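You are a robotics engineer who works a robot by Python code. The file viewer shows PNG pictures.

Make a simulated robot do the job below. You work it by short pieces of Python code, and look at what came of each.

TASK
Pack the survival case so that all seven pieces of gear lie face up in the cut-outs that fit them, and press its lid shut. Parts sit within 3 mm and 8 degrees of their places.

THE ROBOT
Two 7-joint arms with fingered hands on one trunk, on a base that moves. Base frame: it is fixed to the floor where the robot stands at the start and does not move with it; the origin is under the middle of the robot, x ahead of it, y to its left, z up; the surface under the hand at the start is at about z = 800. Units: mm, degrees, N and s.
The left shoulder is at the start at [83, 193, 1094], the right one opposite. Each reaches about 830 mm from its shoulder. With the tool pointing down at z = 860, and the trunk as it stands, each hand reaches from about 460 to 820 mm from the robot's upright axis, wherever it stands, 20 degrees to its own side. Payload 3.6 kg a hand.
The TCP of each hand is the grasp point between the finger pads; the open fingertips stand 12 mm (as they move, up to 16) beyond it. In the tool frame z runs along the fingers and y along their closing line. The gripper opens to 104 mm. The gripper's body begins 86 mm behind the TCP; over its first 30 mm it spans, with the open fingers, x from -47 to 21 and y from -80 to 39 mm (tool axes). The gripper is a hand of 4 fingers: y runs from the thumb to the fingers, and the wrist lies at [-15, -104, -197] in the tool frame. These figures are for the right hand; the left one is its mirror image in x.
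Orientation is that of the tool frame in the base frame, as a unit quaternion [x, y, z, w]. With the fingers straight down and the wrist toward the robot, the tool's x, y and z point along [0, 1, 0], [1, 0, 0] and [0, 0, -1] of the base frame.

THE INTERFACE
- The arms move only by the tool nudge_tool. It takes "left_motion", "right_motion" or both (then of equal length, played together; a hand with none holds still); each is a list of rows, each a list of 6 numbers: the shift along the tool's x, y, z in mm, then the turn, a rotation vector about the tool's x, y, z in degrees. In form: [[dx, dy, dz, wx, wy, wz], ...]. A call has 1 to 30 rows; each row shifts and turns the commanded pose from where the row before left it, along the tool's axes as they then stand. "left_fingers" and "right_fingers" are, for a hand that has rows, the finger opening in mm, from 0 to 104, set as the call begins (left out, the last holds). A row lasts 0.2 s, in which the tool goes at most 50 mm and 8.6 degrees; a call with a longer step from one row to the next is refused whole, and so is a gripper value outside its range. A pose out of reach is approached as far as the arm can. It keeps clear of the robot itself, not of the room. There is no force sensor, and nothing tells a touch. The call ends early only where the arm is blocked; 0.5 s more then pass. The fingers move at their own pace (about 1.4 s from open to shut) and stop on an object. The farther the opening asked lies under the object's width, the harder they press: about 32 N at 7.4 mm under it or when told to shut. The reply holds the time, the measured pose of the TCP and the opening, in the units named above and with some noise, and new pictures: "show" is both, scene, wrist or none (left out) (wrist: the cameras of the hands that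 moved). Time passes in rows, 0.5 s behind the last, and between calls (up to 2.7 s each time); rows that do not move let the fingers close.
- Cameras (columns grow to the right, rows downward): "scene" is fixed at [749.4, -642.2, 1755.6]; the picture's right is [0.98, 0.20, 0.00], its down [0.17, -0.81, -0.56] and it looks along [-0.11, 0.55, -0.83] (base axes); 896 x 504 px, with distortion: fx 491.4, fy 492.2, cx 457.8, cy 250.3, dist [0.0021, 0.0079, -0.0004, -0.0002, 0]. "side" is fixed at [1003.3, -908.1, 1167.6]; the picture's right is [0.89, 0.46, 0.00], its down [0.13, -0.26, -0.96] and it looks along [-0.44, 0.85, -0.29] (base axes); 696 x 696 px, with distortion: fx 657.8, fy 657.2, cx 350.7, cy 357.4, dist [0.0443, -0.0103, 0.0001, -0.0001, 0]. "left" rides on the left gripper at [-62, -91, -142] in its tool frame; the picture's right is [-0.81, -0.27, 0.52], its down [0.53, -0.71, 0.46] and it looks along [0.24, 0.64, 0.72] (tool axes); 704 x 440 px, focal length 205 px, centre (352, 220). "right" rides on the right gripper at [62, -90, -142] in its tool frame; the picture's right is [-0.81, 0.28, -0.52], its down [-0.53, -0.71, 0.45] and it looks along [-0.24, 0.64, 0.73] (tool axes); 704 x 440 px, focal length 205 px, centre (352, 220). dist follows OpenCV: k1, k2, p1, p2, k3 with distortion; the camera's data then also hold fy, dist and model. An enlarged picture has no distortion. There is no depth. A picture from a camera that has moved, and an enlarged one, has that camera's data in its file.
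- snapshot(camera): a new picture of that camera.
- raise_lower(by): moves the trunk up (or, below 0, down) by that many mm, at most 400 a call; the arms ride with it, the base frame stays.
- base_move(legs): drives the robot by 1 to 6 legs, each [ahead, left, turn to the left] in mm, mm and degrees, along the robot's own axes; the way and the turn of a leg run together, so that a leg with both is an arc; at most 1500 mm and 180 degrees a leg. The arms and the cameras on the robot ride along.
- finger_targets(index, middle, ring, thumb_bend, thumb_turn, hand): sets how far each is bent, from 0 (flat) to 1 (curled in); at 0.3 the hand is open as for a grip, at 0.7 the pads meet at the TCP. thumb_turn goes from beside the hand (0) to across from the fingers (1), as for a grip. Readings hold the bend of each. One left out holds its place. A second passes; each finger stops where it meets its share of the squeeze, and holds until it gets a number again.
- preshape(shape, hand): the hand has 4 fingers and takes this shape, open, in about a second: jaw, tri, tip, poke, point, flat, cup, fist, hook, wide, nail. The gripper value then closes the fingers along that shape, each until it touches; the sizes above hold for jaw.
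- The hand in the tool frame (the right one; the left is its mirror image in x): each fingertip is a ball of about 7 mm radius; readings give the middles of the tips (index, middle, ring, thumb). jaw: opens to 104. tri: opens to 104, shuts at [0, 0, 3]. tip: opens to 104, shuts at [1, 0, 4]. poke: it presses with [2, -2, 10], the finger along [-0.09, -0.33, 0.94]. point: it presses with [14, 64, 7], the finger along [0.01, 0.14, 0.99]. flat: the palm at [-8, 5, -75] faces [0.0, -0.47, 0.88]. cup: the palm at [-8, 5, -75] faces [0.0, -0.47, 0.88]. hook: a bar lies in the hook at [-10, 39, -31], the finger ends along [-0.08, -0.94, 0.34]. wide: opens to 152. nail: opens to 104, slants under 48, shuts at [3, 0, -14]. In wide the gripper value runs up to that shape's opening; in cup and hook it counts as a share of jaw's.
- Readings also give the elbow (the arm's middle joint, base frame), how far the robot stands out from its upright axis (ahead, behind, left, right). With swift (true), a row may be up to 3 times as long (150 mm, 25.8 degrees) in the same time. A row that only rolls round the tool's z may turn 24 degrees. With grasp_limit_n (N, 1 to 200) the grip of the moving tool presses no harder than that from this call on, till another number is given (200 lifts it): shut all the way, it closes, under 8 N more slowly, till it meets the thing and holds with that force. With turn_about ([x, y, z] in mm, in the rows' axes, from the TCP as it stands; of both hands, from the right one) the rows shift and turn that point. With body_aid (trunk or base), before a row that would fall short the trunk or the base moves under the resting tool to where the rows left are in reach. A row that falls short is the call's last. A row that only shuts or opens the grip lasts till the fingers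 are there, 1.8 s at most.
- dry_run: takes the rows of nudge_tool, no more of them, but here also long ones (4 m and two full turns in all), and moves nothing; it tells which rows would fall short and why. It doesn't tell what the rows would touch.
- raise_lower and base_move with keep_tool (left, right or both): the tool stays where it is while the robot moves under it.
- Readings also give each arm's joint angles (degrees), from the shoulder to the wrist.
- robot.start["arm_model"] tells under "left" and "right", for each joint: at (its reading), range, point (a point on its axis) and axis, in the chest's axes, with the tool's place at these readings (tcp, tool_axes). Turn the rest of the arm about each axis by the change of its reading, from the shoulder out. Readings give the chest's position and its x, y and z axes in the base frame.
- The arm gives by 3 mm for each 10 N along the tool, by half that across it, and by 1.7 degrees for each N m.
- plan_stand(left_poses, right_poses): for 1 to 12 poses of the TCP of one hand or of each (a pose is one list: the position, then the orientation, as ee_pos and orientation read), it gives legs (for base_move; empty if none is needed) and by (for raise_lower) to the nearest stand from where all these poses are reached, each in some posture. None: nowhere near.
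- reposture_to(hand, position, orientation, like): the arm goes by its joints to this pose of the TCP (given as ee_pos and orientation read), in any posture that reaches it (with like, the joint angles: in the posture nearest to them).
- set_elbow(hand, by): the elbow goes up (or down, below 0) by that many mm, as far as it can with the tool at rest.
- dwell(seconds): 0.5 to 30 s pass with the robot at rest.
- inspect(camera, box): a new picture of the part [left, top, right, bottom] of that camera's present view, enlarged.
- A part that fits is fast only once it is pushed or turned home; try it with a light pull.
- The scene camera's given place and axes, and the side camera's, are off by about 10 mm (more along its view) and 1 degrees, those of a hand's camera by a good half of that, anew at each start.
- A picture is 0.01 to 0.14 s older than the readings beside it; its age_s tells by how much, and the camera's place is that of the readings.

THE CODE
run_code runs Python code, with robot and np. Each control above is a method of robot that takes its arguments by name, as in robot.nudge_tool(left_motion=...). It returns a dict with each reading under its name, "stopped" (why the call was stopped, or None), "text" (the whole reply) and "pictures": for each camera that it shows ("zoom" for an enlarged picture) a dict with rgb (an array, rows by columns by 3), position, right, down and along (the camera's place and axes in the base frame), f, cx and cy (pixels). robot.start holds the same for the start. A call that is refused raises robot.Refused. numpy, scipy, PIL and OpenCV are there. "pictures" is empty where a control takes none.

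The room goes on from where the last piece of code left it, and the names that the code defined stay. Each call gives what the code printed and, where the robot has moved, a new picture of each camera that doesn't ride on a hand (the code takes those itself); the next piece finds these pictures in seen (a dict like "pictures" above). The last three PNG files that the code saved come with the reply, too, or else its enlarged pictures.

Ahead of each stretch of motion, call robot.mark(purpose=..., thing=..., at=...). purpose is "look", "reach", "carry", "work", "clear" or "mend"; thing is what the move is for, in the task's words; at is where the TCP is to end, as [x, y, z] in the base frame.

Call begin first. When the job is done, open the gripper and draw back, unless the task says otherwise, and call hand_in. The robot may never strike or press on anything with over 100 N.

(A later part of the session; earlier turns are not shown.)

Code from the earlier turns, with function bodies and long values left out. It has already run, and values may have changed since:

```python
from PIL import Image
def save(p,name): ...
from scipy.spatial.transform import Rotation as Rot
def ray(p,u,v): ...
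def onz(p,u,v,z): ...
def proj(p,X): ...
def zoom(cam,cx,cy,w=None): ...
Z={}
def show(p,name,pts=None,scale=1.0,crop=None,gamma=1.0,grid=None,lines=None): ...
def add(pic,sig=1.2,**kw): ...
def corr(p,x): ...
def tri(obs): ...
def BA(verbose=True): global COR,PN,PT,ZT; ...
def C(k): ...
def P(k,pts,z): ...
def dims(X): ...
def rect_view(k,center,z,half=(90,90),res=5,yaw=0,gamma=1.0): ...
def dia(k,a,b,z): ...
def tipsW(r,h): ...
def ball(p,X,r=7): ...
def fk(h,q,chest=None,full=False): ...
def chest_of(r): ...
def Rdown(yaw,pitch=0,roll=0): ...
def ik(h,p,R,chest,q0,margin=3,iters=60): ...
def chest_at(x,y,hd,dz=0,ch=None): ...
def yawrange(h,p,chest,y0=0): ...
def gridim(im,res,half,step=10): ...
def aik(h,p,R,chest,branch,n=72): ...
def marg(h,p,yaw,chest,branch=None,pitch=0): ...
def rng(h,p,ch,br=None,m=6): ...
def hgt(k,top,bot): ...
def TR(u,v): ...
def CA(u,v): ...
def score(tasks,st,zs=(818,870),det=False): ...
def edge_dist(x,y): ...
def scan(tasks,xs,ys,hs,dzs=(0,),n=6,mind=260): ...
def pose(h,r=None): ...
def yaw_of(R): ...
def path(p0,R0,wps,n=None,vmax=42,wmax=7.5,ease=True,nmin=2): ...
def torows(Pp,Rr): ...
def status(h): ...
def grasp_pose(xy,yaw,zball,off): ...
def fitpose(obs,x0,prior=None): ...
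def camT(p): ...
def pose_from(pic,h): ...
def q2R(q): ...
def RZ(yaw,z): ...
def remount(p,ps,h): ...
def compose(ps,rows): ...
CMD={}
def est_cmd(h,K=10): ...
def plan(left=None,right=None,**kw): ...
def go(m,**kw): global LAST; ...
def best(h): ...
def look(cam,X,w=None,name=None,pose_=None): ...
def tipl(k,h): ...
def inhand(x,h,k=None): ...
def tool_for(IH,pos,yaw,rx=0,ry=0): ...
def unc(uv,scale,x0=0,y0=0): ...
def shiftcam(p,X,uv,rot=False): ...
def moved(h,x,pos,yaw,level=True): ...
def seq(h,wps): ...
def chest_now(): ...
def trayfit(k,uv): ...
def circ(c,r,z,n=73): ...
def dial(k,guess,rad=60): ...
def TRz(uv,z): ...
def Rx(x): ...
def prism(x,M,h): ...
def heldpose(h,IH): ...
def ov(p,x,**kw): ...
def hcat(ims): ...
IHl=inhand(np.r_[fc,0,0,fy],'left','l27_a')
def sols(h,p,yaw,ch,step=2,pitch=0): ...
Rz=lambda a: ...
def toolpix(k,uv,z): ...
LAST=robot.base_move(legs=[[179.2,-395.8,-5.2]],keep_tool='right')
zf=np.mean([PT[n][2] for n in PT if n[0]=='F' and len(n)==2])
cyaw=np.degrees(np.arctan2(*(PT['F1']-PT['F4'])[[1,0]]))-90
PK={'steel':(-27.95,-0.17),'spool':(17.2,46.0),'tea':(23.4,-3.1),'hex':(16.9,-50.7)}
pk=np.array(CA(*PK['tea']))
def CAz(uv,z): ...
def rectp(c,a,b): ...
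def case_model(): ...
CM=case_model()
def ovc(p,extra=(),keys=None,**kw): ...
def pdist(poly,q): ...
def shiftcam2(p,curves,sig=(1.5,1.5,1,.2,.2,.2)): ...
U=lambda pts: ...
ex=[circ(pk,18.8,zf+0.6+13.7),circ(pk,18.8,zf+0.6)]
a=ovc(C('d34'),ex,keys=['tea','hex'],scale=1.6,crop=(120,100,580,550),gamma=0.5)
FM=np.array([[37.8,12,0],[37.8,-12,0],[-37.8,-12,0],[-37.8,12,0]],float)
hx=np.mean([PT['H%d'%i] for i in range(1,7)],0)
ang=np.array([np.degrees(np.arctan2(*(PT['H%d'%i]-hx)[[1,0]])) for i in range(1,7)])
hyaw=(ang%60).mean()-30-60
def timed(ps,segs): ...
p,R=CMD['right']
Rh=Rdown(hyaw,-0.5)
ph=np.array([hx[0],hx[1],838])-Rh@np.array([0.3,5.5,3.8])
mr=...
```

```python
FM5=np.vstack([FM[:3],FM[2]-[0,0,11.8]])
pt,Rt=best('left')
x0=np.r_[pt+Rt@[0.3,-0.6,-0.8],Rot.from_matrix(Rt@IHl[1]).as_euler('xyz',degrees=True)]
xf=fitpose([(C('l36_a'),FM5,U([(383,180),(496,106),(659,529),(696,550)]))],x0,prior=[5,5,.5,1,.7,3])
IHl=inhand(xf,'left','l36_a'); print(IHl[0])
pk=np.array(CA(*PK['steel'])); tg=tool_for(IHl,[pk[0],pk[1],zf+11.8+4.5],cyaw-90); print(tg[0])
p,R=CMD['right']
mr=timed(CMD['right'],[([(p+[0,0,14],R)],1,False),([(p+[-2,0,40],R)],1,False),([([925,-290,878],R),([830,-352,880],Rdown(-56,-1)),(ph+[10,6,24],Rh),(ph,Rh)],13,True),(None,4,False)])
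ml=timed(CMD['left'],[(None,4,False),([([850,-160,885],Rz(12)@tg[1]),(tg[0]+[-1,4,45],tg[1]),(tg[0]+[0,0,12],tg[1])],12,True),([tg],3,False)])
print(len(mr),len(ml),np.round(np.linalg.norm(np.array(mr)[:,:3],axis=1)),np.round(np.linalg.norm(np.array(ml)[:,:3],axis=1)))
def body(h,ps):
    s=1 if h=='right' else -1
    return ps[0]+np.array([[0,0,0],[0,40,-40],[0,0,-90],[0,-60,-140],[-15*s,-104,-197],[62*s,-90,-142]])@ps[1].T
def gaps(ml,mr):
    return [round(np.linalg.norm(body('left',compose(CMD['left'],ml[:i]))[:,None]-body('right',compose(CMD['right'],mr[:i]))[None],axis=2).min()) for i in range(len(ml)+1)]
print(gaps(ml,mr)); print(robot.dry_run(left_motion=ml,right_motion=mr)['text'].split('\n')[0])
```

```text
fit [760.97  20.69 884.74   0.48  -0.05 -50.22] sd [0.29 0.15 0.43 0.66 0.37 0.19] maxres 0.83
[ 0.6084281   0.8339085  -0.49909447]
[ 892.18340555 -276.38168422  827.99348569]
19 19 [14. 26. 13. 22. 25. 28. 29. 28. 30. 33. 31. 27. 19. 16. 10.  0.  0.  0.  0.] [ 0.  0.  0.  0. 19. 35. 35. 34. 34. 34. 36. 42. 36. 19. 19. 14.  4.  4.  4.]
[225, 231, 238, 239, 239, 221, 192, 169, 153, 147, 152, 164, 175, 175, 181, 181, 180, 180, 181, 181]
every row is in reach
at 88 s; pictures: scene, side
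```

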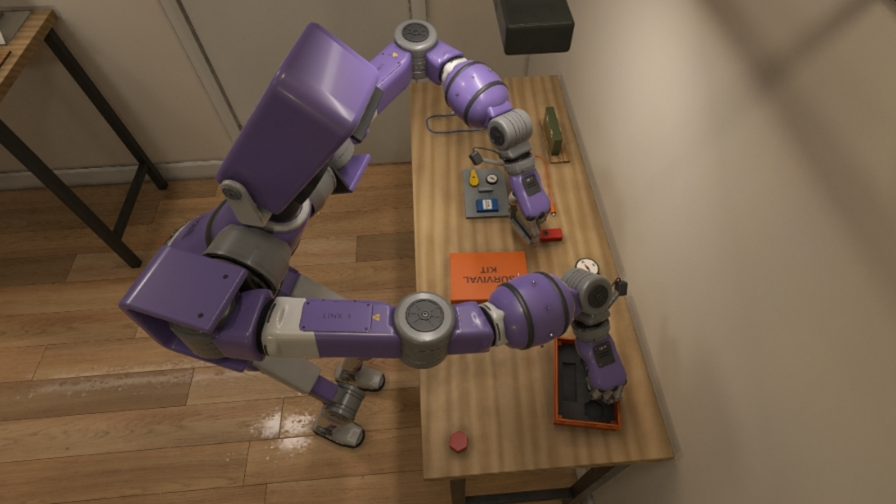

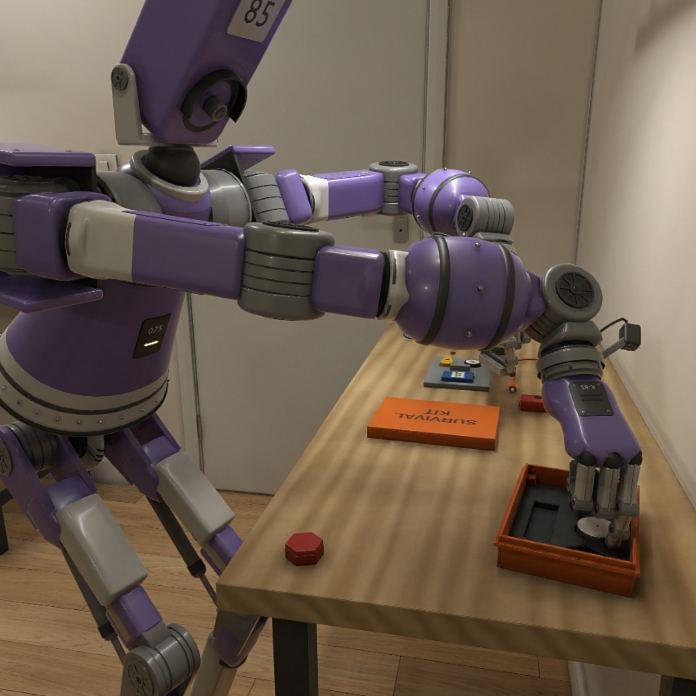

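```python
ml=[[0.]*6]*2+ml; mr=mr+[[0.]*6]*2; print(min(gaps(ml,mr)))
robot.mark(purpose="carry",thing="fire steel",at=(tg[0]-[0,0,4.5]).round().tolist())
go({'left_motion':ml,'right_motion':mr},right_fingers=49)
look('left',np.array(LAST['left_ee_pos'])+[0,0,-8],220,'l37_a'); look('scene',[pk[0],pk[1],820],149,'s37'); look('side',[pk[0],pk[1],820],116,'d37')
xh=heldpose('left',IHl); print(xh.round(2),pk)
ex=prism(np.r_[pk,zf+11.8+4.5,0,0,cyaw-90],FM,11.8)
Image.fromarray(ovc(C('l37_a'),scale=1.5,gamma=0.55)).save('a.png')
hcat([ovc(C('s37'),ex,keys=['steel'],scale=2.4,crop=(300,80,600,420),gamma=0.6),ovc(C('d37'),ex,keys=['steel'],scale=1.6,crop=(120,100,580,600),gamma=0.6)]).save('b.png')
```

```text
180
t 93.0 stopped None rows [21, 21]
left pos [ 891.5 -276.4  826.7] err [-0.7 -0.  -1.3] rot err [-0.06 -0.1   0.19] yaw -84.4 open 71.2 
  tips [[0.0, 42.6, 3.8], [8.6, -3.1, -55.8], [25.5, -4.7, -64.1], [-1.8, -43.6, 3.0]] q [119.4, 11.6, -99.5, 48.9, 125.2, -54.8, -55.0] elbow [668.6, 3.6, 1068.4]
right pos [ 696.7 -425.4  843.1] err [-0.2 -0.2  1.3] rot err [0.11 0.08 0.02] yaw -53.6 open 47.9 
  tips [[0.5, 31.2, 3.6], [-9.3, -4.1, -47.2], [-24.8, -6.4, -56.2], [0.3, -32.3, 3.1]] q [131.2, 46.0, -110.9, 129.9, -122.4, 100.9, -46.3] elbow [542.2, -615.1, 1118.8]
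[ 892.53 -277.15  827.85    0.05   -0.04  -84.96] [ 892.87148788 -277.1456934 ]
at 93 s; pictures: scene, side, a.png, b.png
```

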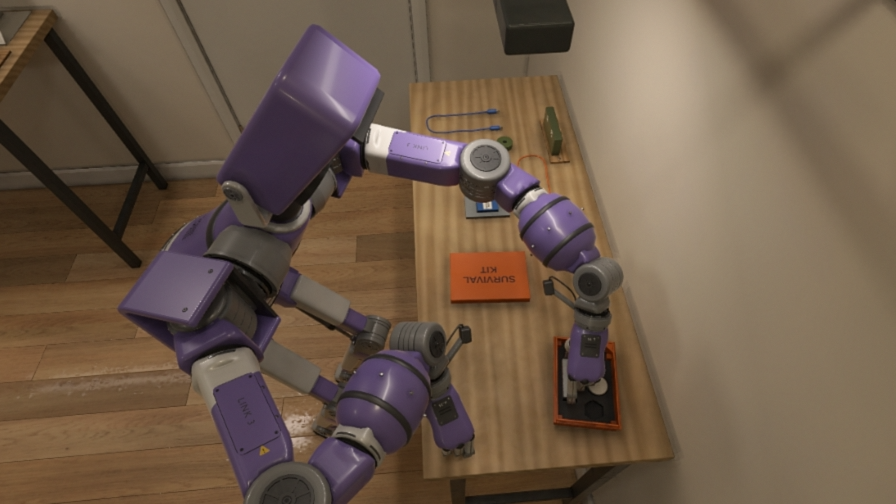

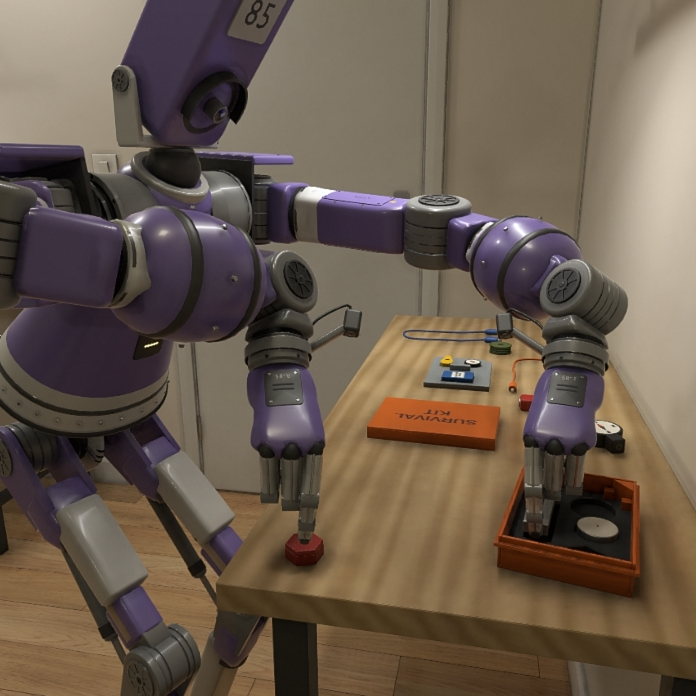

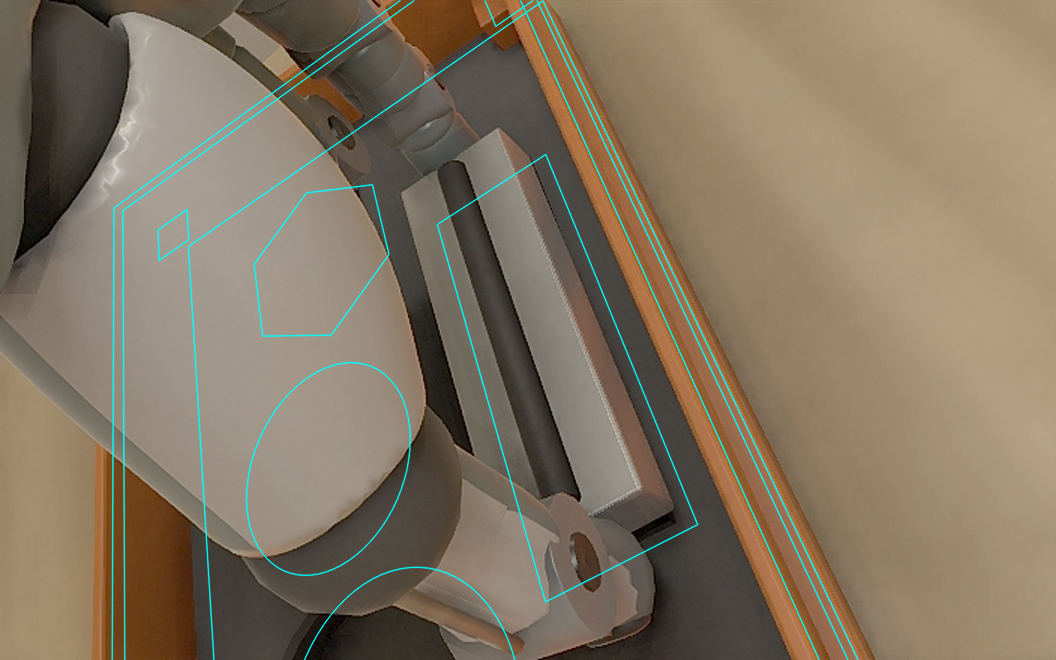

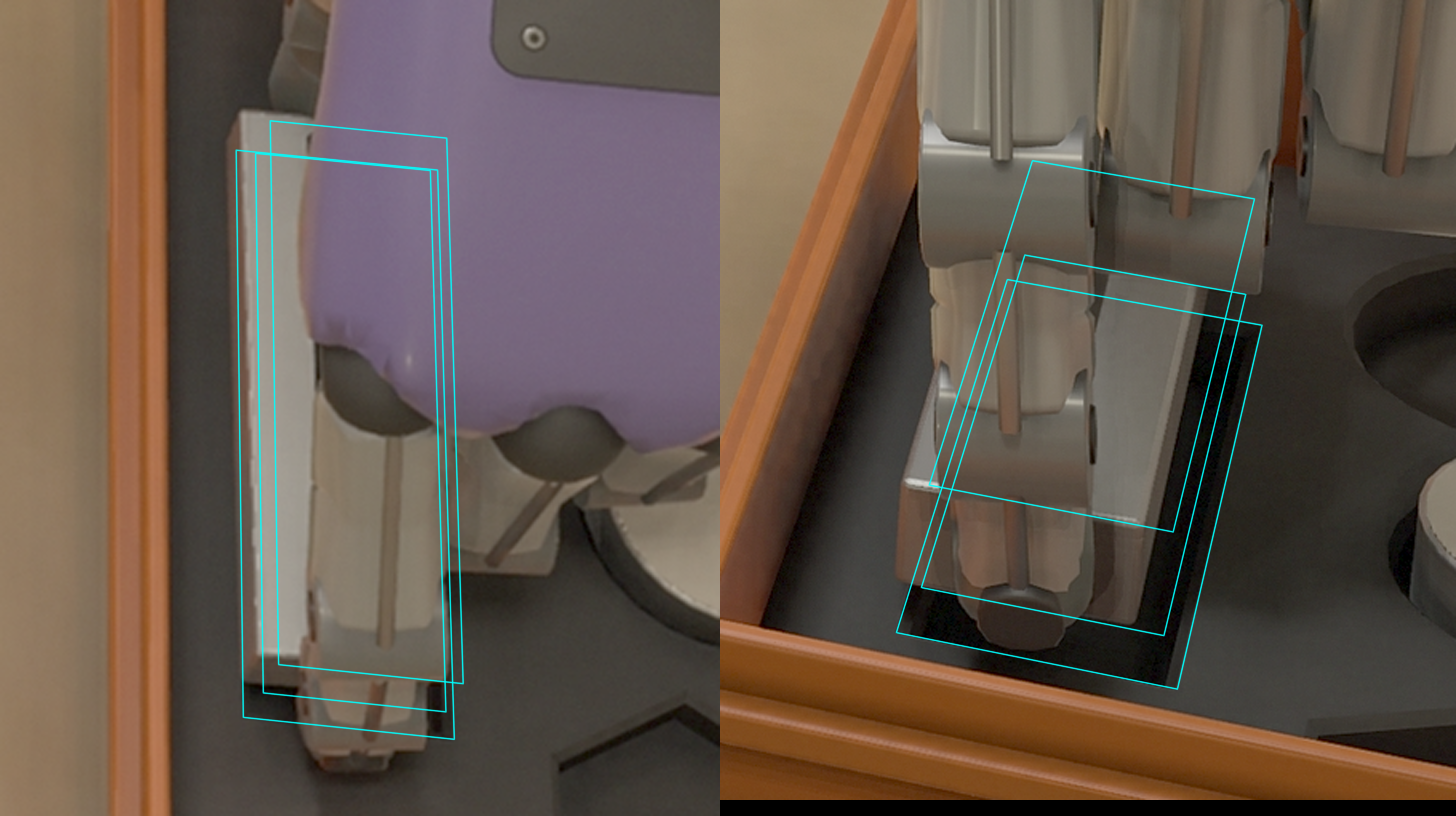

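```python
FB=FM-[0,0,11.8]
# model x points to -v, model y to +u
os_=(C('s37'),[FM[2],FM[1],FB[1],FB[2]],unc([(240,110),(256,655),(243,684),(225,143)],2.4,300,80))
od_=(C('d37'),[FM[1],FB[1],FM[0],FB[0]],unc([(902-720,481),(894-720,581),(1144-720,522),(1136-720,626)],1.6,120,100))
xa=fitpose([os_,od_],xh); print(pk,cyaw-90)
pl=shiftcam2(C('l37_a'),[(CM['steel'],U([(678,524),(660,535),(535,165),(560,227)])),(CM['top'],U([(540,60),(660,330),(790,625)])),(CM['p4'],U([(488,26)]))],sig=(3,3,1,.3,.3,.3))
ol_=(pl,FM5,U([(401,193),(499,127),(641,489),(673,507)]))
xb=fitpose([os_,od_,ol_],xh)
```

```text
fit [ 889.28 -276.26  828.27    0.45    0.44  -84.09] sd [0.13 0.28 0.45 0.38 0.53 0.21] maxres 0.89
[ 892.87148788 -277.1456934 ] -85.05881718225088
cam shift [ 0.02  1.19 -0.47] [ 0.34  0.51 -0.17] res [ 0.7 -0.3  2.2  2.3 -2.4 -1.5  0.1 -0.7]
fit [ 889.81 -276.16  828.37    0.4     0.65  -84.75] sd [0.09 0.1  0.16 0.34 0.27 0.12] maxres 3.27
at 93 s; pictures: none, as the robot has not moved
```

```python
xm=(xa*2+xb)/3
a=moved('left',xm,[pk[0]-0.2,pk[1],zf+11.8+3.2],cyaw-90); b=(a[0]+[0,0,-2.4],a[1])
go(seq('left',[a,b]))
look('left',np.array(LAST['left_ee_pos'])+[0,0,-8],200,'l38_a'); look('scene',[pk[0],pk[1],820],149,'s38'); look('side',[pk[0],pk[1],820],116,'d38')
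ex=prism(np.r_[pk,zf+11.8+0.8,0,0,cyaw-90],FM,11.8)
show(Z['l38_a'],'a.png',scale=1.5,gamma=0.5)
hcat([ovc(C('s38'),ex,keys=['steel'],scale=2.4,crop=(300,80,600,420),gamma=0.6),ovc(C('d38'),ex,keys=['steel'],scale=1.6,crop=(120,100,580,600),gamma=0.6)]).save('b.png')
```

```text
t 93.6 stopped None rows [2]
left pos [ 895.  -275.9  824.2] err [-0.4  1.4 -0.3] rot err [-0.    0.06 -0.1 ] yaw -85.4 open 71.0 
  tips [[0.0, 42.6, 3.8], [8.6, -3.1, -55.8], [25.5, -4.7, -64.1], [-1.8, -43.6, 3.0]] q [118.3, 10.0, -98.1, 44.7, 126.1, -56.9, -58.3] elbow [663.8, -9.2, 1067.2]
at 94 s; pictures: scene, side, a.png, b.png
```

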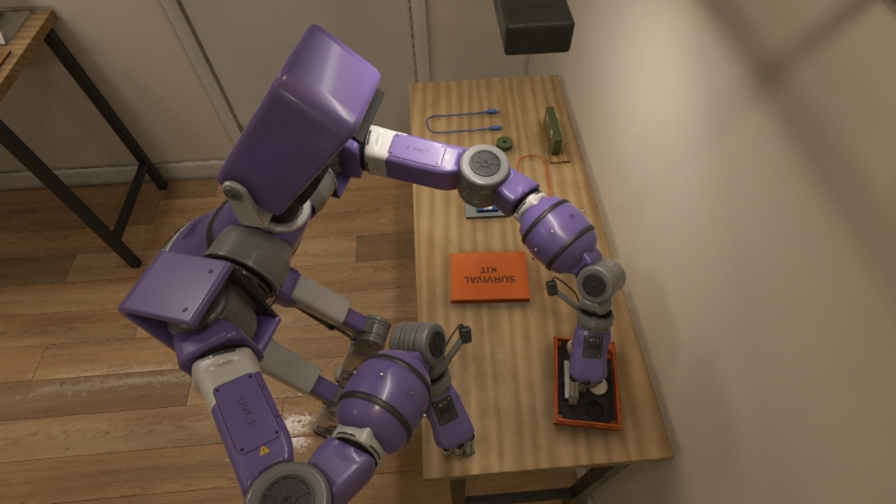

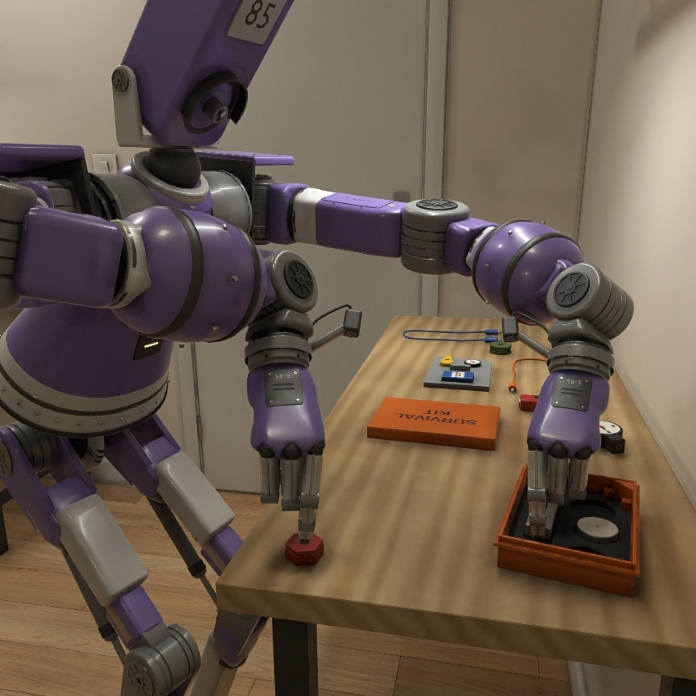

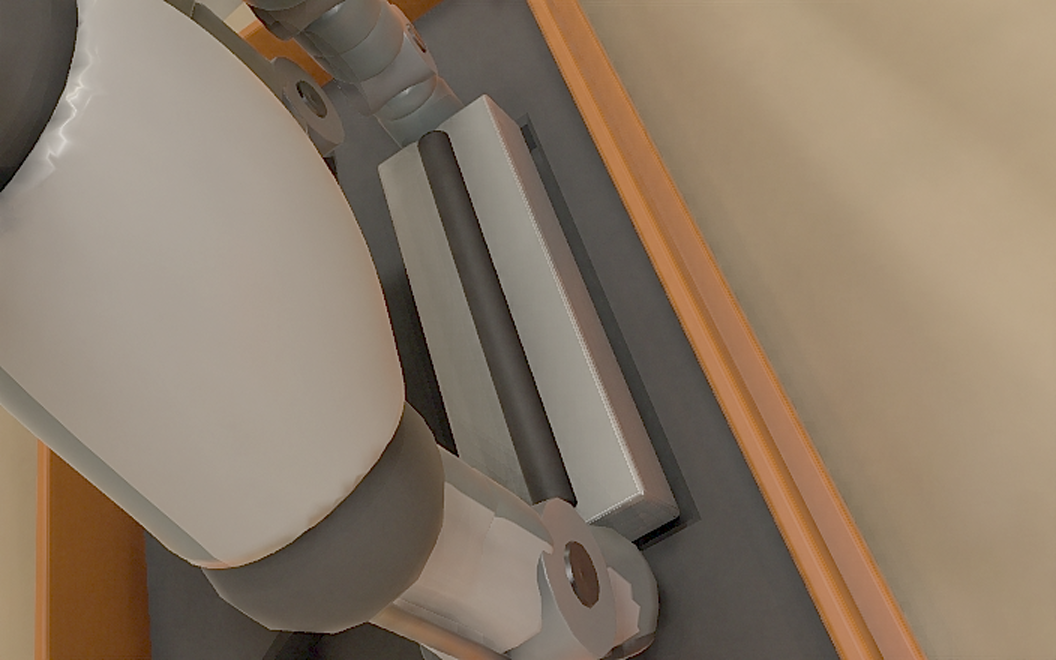

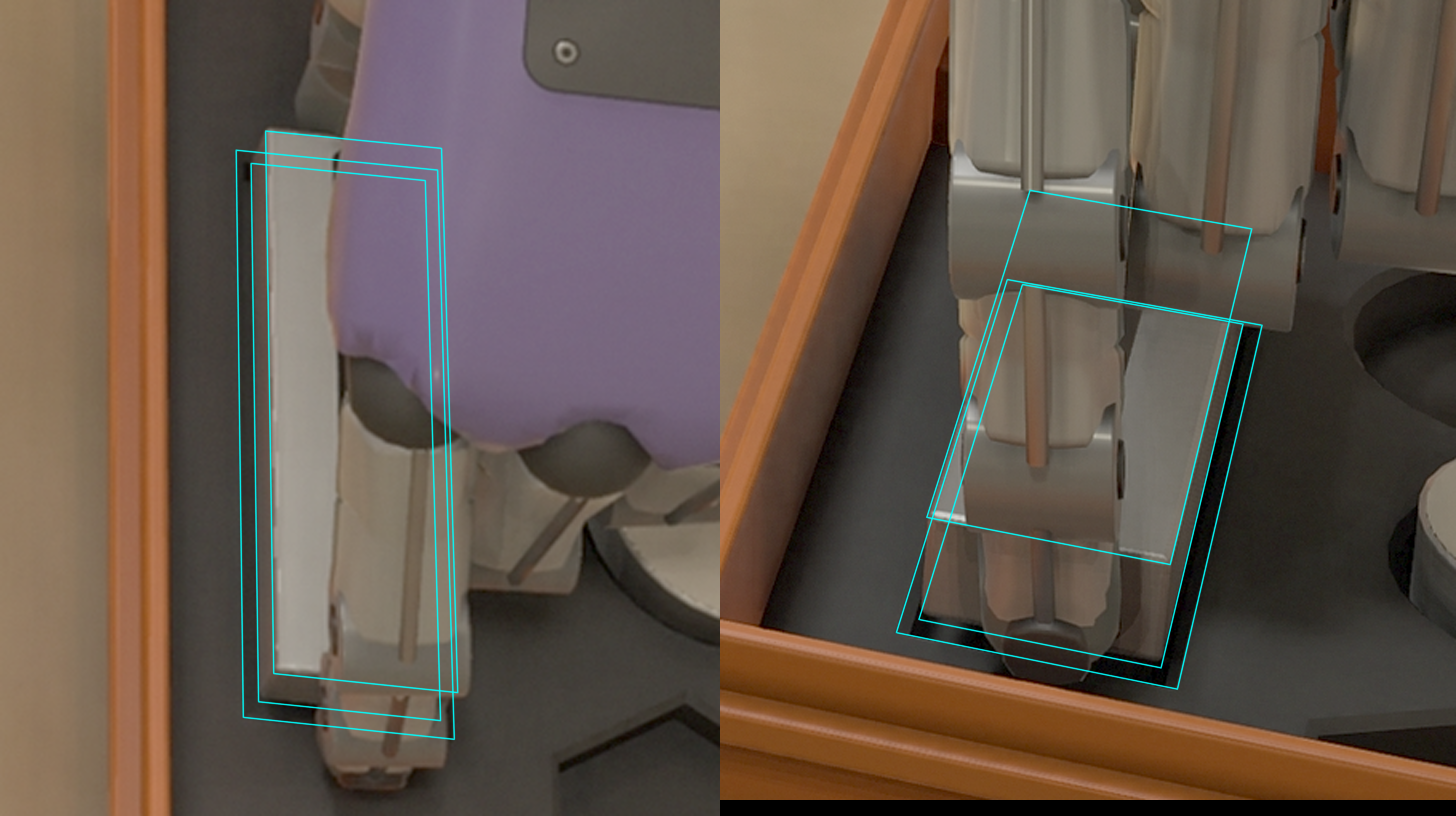

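```python
p,R=CMD['left']
go(seq('left',[(p+[0,-0.2,-1.0],R)]))
robot.mark(purpose="clear",thing="fire steel",at=(p+[0,0,45]).round().tolist())
go({'left_motion':[[0]*6]},left_fingers=83)
look('left',np.array(LAST['left_ee_pos'])+[0,0,-8],200,'l39_a'); look('scene',[pk[0],pk[1],820],149,'s39'); look('side',[pk[0],pk[1],820],116,'d39')
ex=prism(np.r_[pk,816.3,0,0,cyaw-90],FM,0)
hcat([ovc(C('s39'),ex,keys=['steel'],scale=2.4,crop=(300,80,600,420),gamma=0.6),ovc(C('d39'),ex,keys=['steel'],scale=1.6,crop=(120,100,580,600),gamma=0.6)]).save('b.png')
show(Z['l39_a'],'c.png',scale=1.2,gamma=0.5)
look('right',hx,130,'r39_a'); show(Z['r39_a'],'a.png',scale=1.5,lines=tipl('r39_a','right'))
print(LAST['right_bend'])
```

```text
t 94.2 stopped None rows [1]
left pos [ 895.5 -275.8  823.8] err [0.1 1.7 0.3] rot err [ 0.12 -0.05  0.02] yaw -85.3 open 70.3 
  tips [[0.0, 42.6, 3.8], [8.6, -3.1, -55.8], [25.5, -4.7, -64.1], [-1.8, -43.6, 3.0]] q [118.2, 9.7, -98.1, 44.2, 126.0, -57.0, -58.3] elbow [664.4, -9.3, 1064.6]
t 95.7 stopped None rows [1]
left pos [ 895.  -276.1  822.3] err [-0.4  1.4 -1.2] rot err [ 0.12 -0.05  0.02] yaw -85.3 open 82.4 
  tips [[-0.4, 46.7, 3.9], [8.9, -4.3, -48.0], [24.5, -6.8, -55.9], [-0.6, -52.0, 3.2]] q [118.2, 9.7, -98.1, 44.2, 126.0, -57.0, -58.3] elbow [664.4, -9.3, 1064.6]
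[0.5, 0.93, 0.95, 0.51, 1.0]
at 96 s; pictures: scene, side, b.png, c.png, a.png
```

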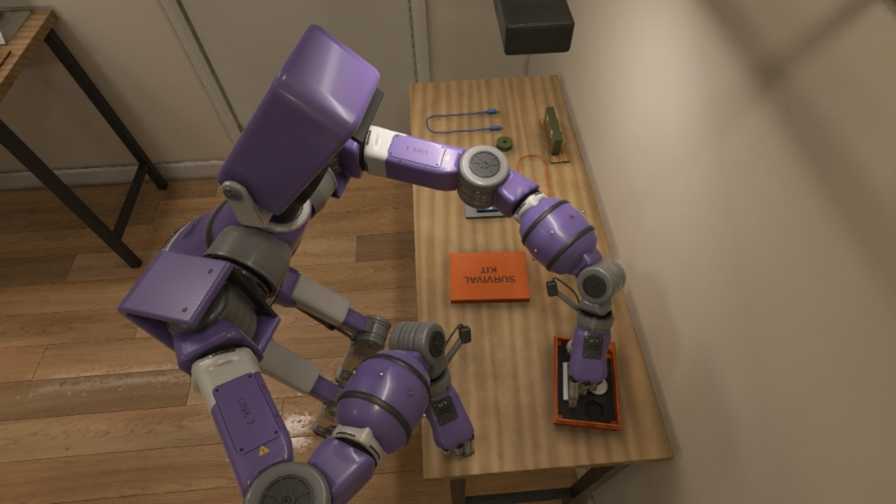

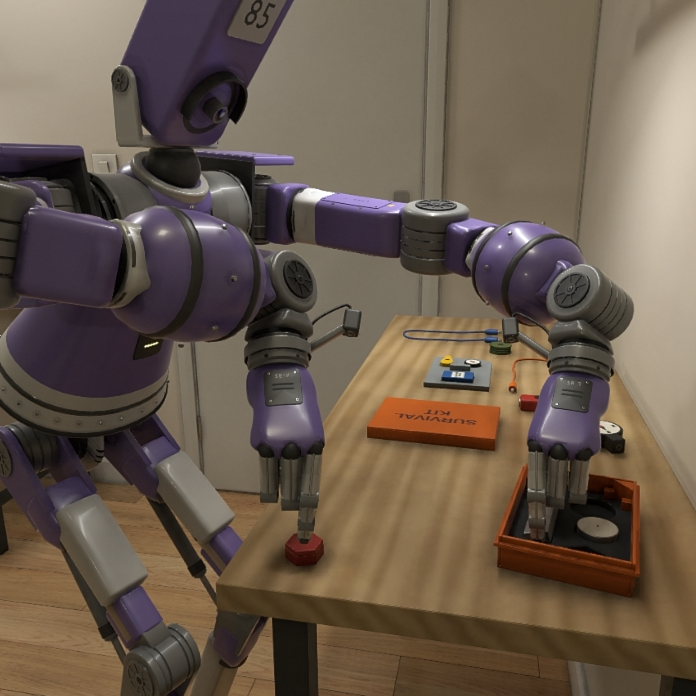

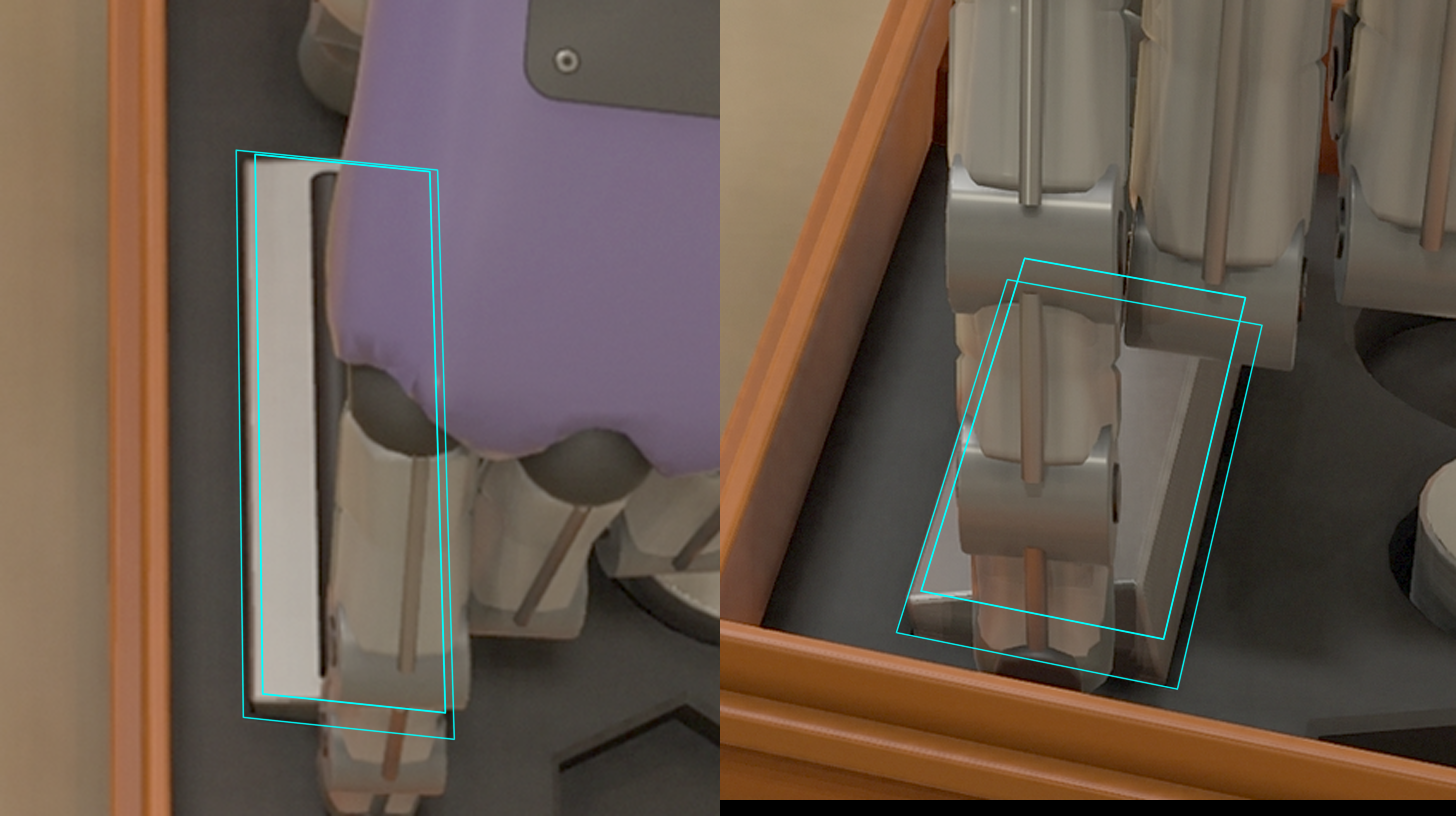

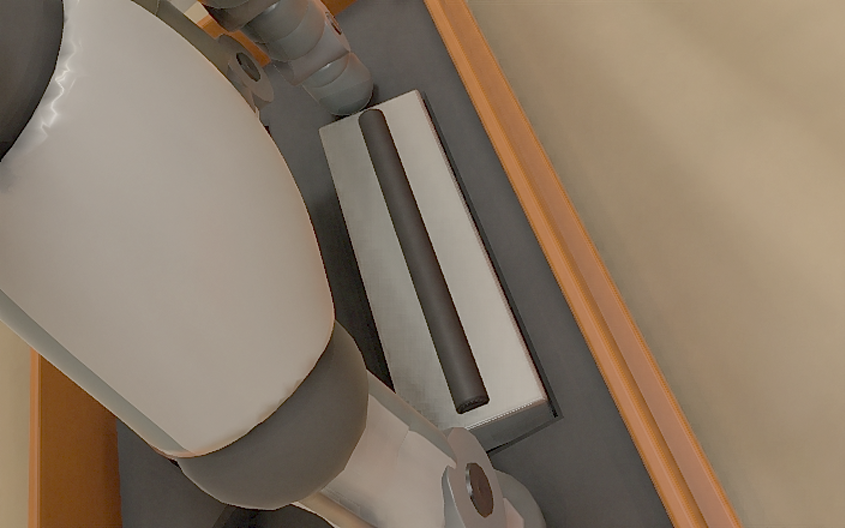

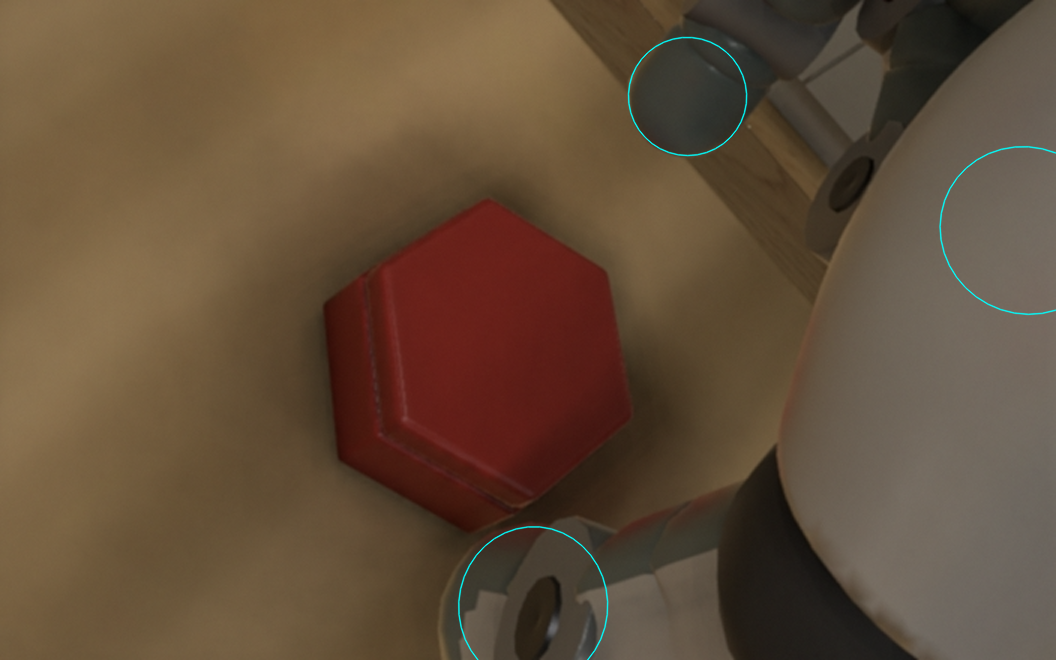

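```python
look('left',np.array(LAST['left_ee_pos'])+[0,0,-8],200,'l40_a'); look('scene',[pk[0],pk[1],820],149,'s40'); look('side',[pk[0],pk[1],820],116,'d40')
hcat([show(Z['s40'],None,scale=2.4,crop=(300,80,600,420),gamma=0.6),show(Z['d40'],None,scale=1.6,crop=(120,100,580,600),gamma=0.5)]).save('b.png')
show(Z['l40_a'],'a.png',scale=1.5,gamma=0.5)
os_=(C('s39'),[FM[2],FM[1]],unc([(245,157),(252,701)],2.4,300,80))
od_=(C('d39'),[FM[1],FM[0],FB[0]],unc([(908-720,598),(1139-720,581),(1166-720,680)],1.6,120,100))
xs=fitpose([os_,od_],np.r_[pk,818,0,0,-85],prior=[5,5,5,30,3,3])
```

```text
fit [ 890.87 -278.46  820.51   18.13    1.58  -84.96] sd [0.18 0.39 0.66 0.49 0.78 0.29] maxres 2.37
at 96 s; pictures: b.png, a.png
```

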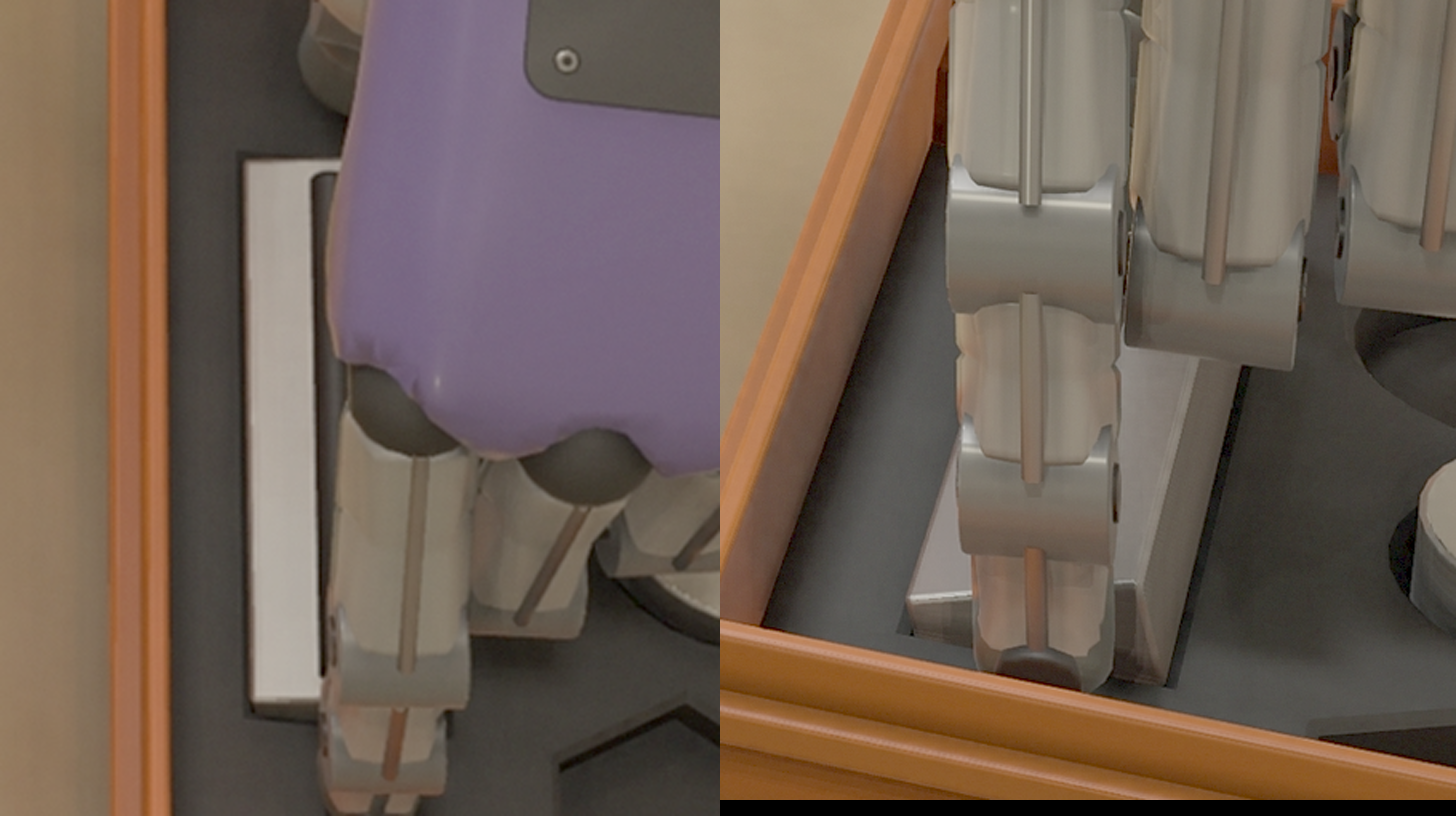

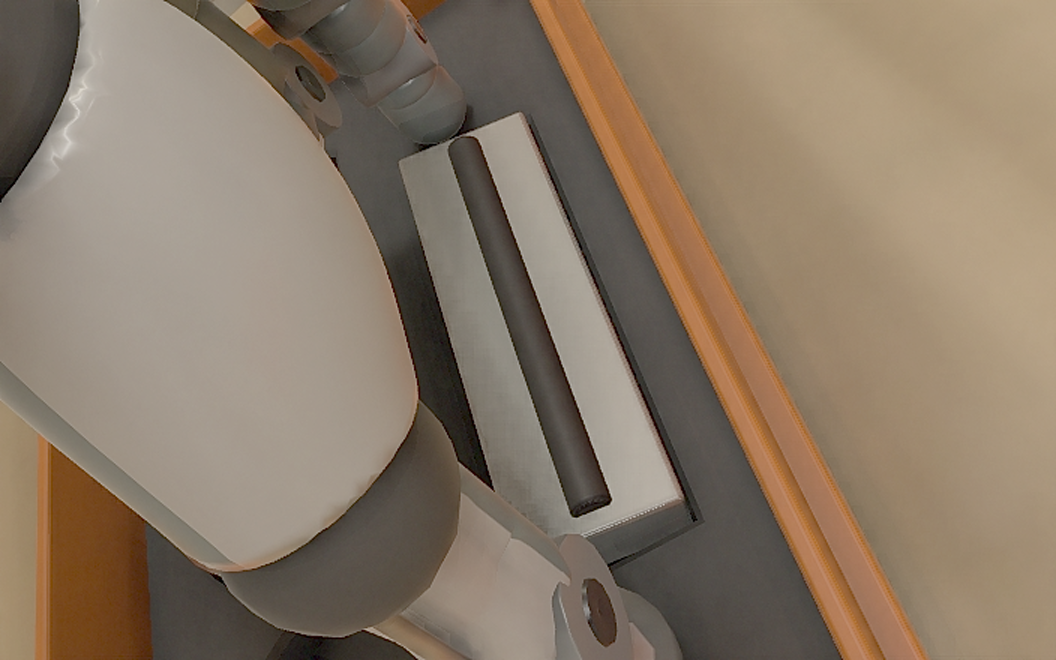

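```python
uc=np.array([np.cos(np.radians(cyaw)),np.sin(np.radians(cyaw)),0]); vc=np.array([-uc[1],uc[0],0])
p,R=CMD['left']; print(p)
robot.mark(purpose="mend",thing="fire steel",at=(np.r_[(p+10*uc)[:2],827]).round().tolist())
up=np.r_[p[:2],838.5]
go(seq('left',[(up+2*uc,R,2)]))
q=up+10*uc
go(seq('left',[(q,R,3),(np.r_[(q-0.8*uc)[:2],826.8],R,4)]),left_fingers=42)
look('left',np.array(LAST['left_ee_pos'])+[0,0,-8],200,'l41_a'); look('scene',[pk[0],pk[1],820],149,'s41'); look('side',[pk[0],pk[1],820],116,'d41')
hcat([ovc(C('s41'),ex,keys=['steel'],scale=2.4,crop=(300,80,600,420),gamma=0.6),ovc(C('d41'),ex,keys=['steel'],scale=1.6,crop=(120,100,580,600),gamma=0.6)]).save('b.png')
show(Z['l41_a'],'a.png',scale=1.5,gamma=0.5)
```

```text
[ 895.39081604 -277.54172771  823.46768287]
t 96.6 stopped None rows [2]
left pos [ 895.8 -276.2  837.2] err [-1.6  1.2 -1.3] rot err [-0.    0.06 -0.1 ] yaw -85.4 open 83.6 
  tips [[-0.4, 46.7, 3.9], [9.8, -4.0, -47.2], [25.1, -7.3, -54.7], [0.7, -48.6, 3.1]] q [119.4, 10.3, -97.4, 45.1, 125.7, -58.0, -57.3] elbow [667.2, -10.2, 1070.9]
t 98.4 stopped None rows [7]
left pos [ 904.4 -274.9  828.3] err [-0.2  1.9  1.5] rot err [-0.    0.06 -0.1 ] yaw -85.4 open 42.5 
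  tips [[0.2, 28.0, 4.4], [9.8, -4.0, -47.2], [25.1, -7.3, -54.7], [-0.1, -27.6, 2.9]] q [117.7, 7.6, -96.0, 38.8, 125.8, -59.8, -60.8] elbow [667.6, -19.5, 1062.7]
at 98 s; pictures: scene, side, b.png, a.png
```

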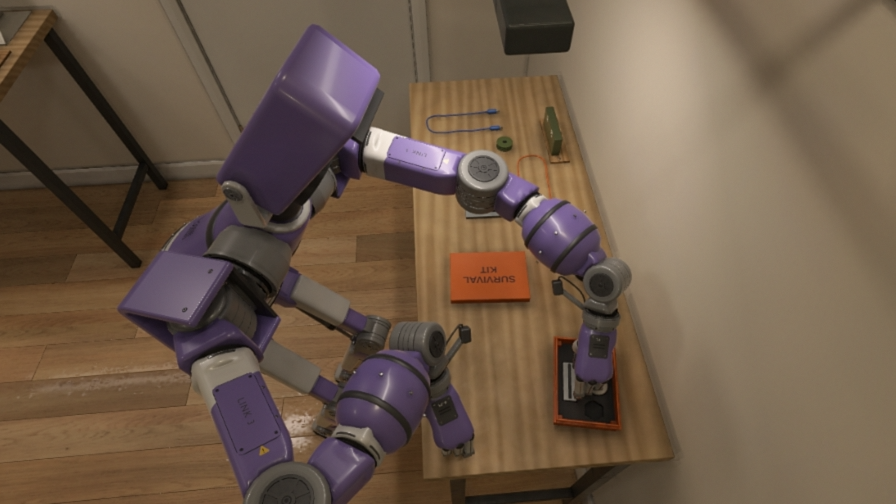

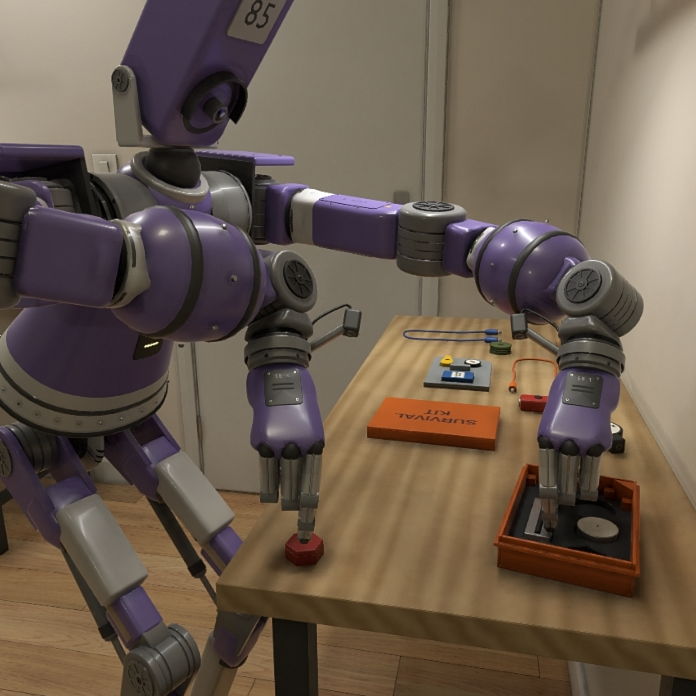

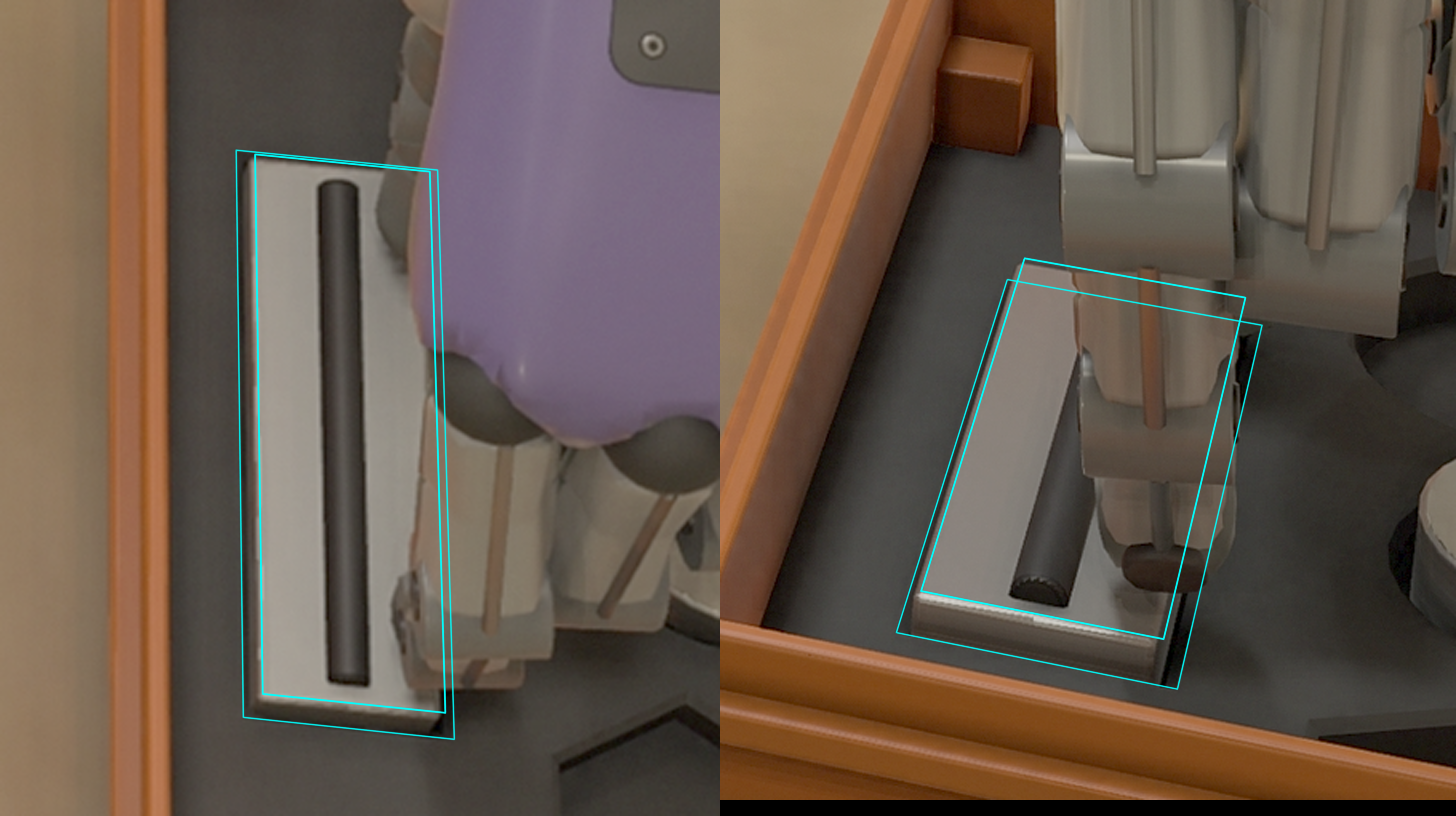

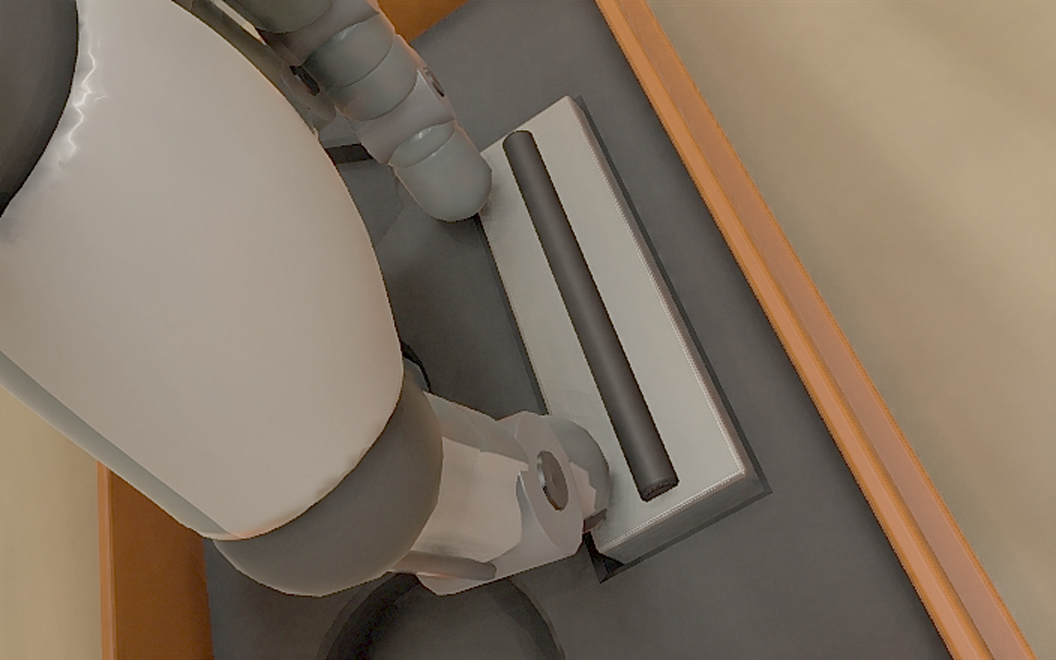

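```python
X=P('r39_a',U([(488,198),(606,270),(631,416),(531,497),(402,419),(384,266)]),815.8); hc=X.mean(0); ang=np.degrees(np.arctan2(X[:,1]-hc[1],X[:,0]-hc[0])); print(hc.round(2),hx.round(2),(ang%60).round(1),np.linalg.norm(X-hc,axis=1).round(1))
hyaw=(ang%60).mean()-90; Rh=Rdown(hyaw,0.0); pg=np.array([hc[0],hc[1],809.8])-Rh@np.array([0.2,5.0,3.6]); print(hyaw,pg)
sp=PT['spool']; print(sp,[(y,round(marg('left',[sp[0],sp[1],815],y,chest_now()))) for y in (-60,-43,-20,0,20)])
Rs=Rdown(-35,-1.2); ps_=np.array([sp[0],sp[1],839.0])
p,R=CMD['left']
ml=timed(CMD['left'],[([(p+[0,0,12],R)],1,False),([(p+[-1,4,36],R)],1,False),([([885,-225,880],Rz(4)@R),([760,130,885],Rdown(-52,-1)),(ps_+[4,-14,22],Rs),(ps_,Rs)],19,True)])
mr=timed(CMD['right'],[(None,14,False),([(pg+[0,0,12],Rh)],3,False),([(pg,Rh)],4,False)])
print(np.round(np.linalg.norm(np.array(ml)[:,:3],axis=1)),robot.dry_run(left_motion=ml,right_motion=mr)['text'].split('\n')[0])
```

```text
[ 700.79 -427.46  815.8 ] [ 700.47 -429.5   816.18] [36.4 36.5 35.5 35.4 36.  36.3] [18.  18.2 18.  18.  17.8 17.8]
-53.99094509481406 [ 697.69250841 -423.53135715  813.4       ]
[674.07171658 360.55183404 816.14537668] [(-60, 35), (-43, 44), (-20, 50), (0, 49), (20, 40)]
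[12. 24. 19. 35. 36. 38. 39. 41. 41. 42. 42. 41. 41. 41. 44. 45. 43. 38. 30. 20. 13.] every row is in reach
at 98 s; pictures: scene, side
```

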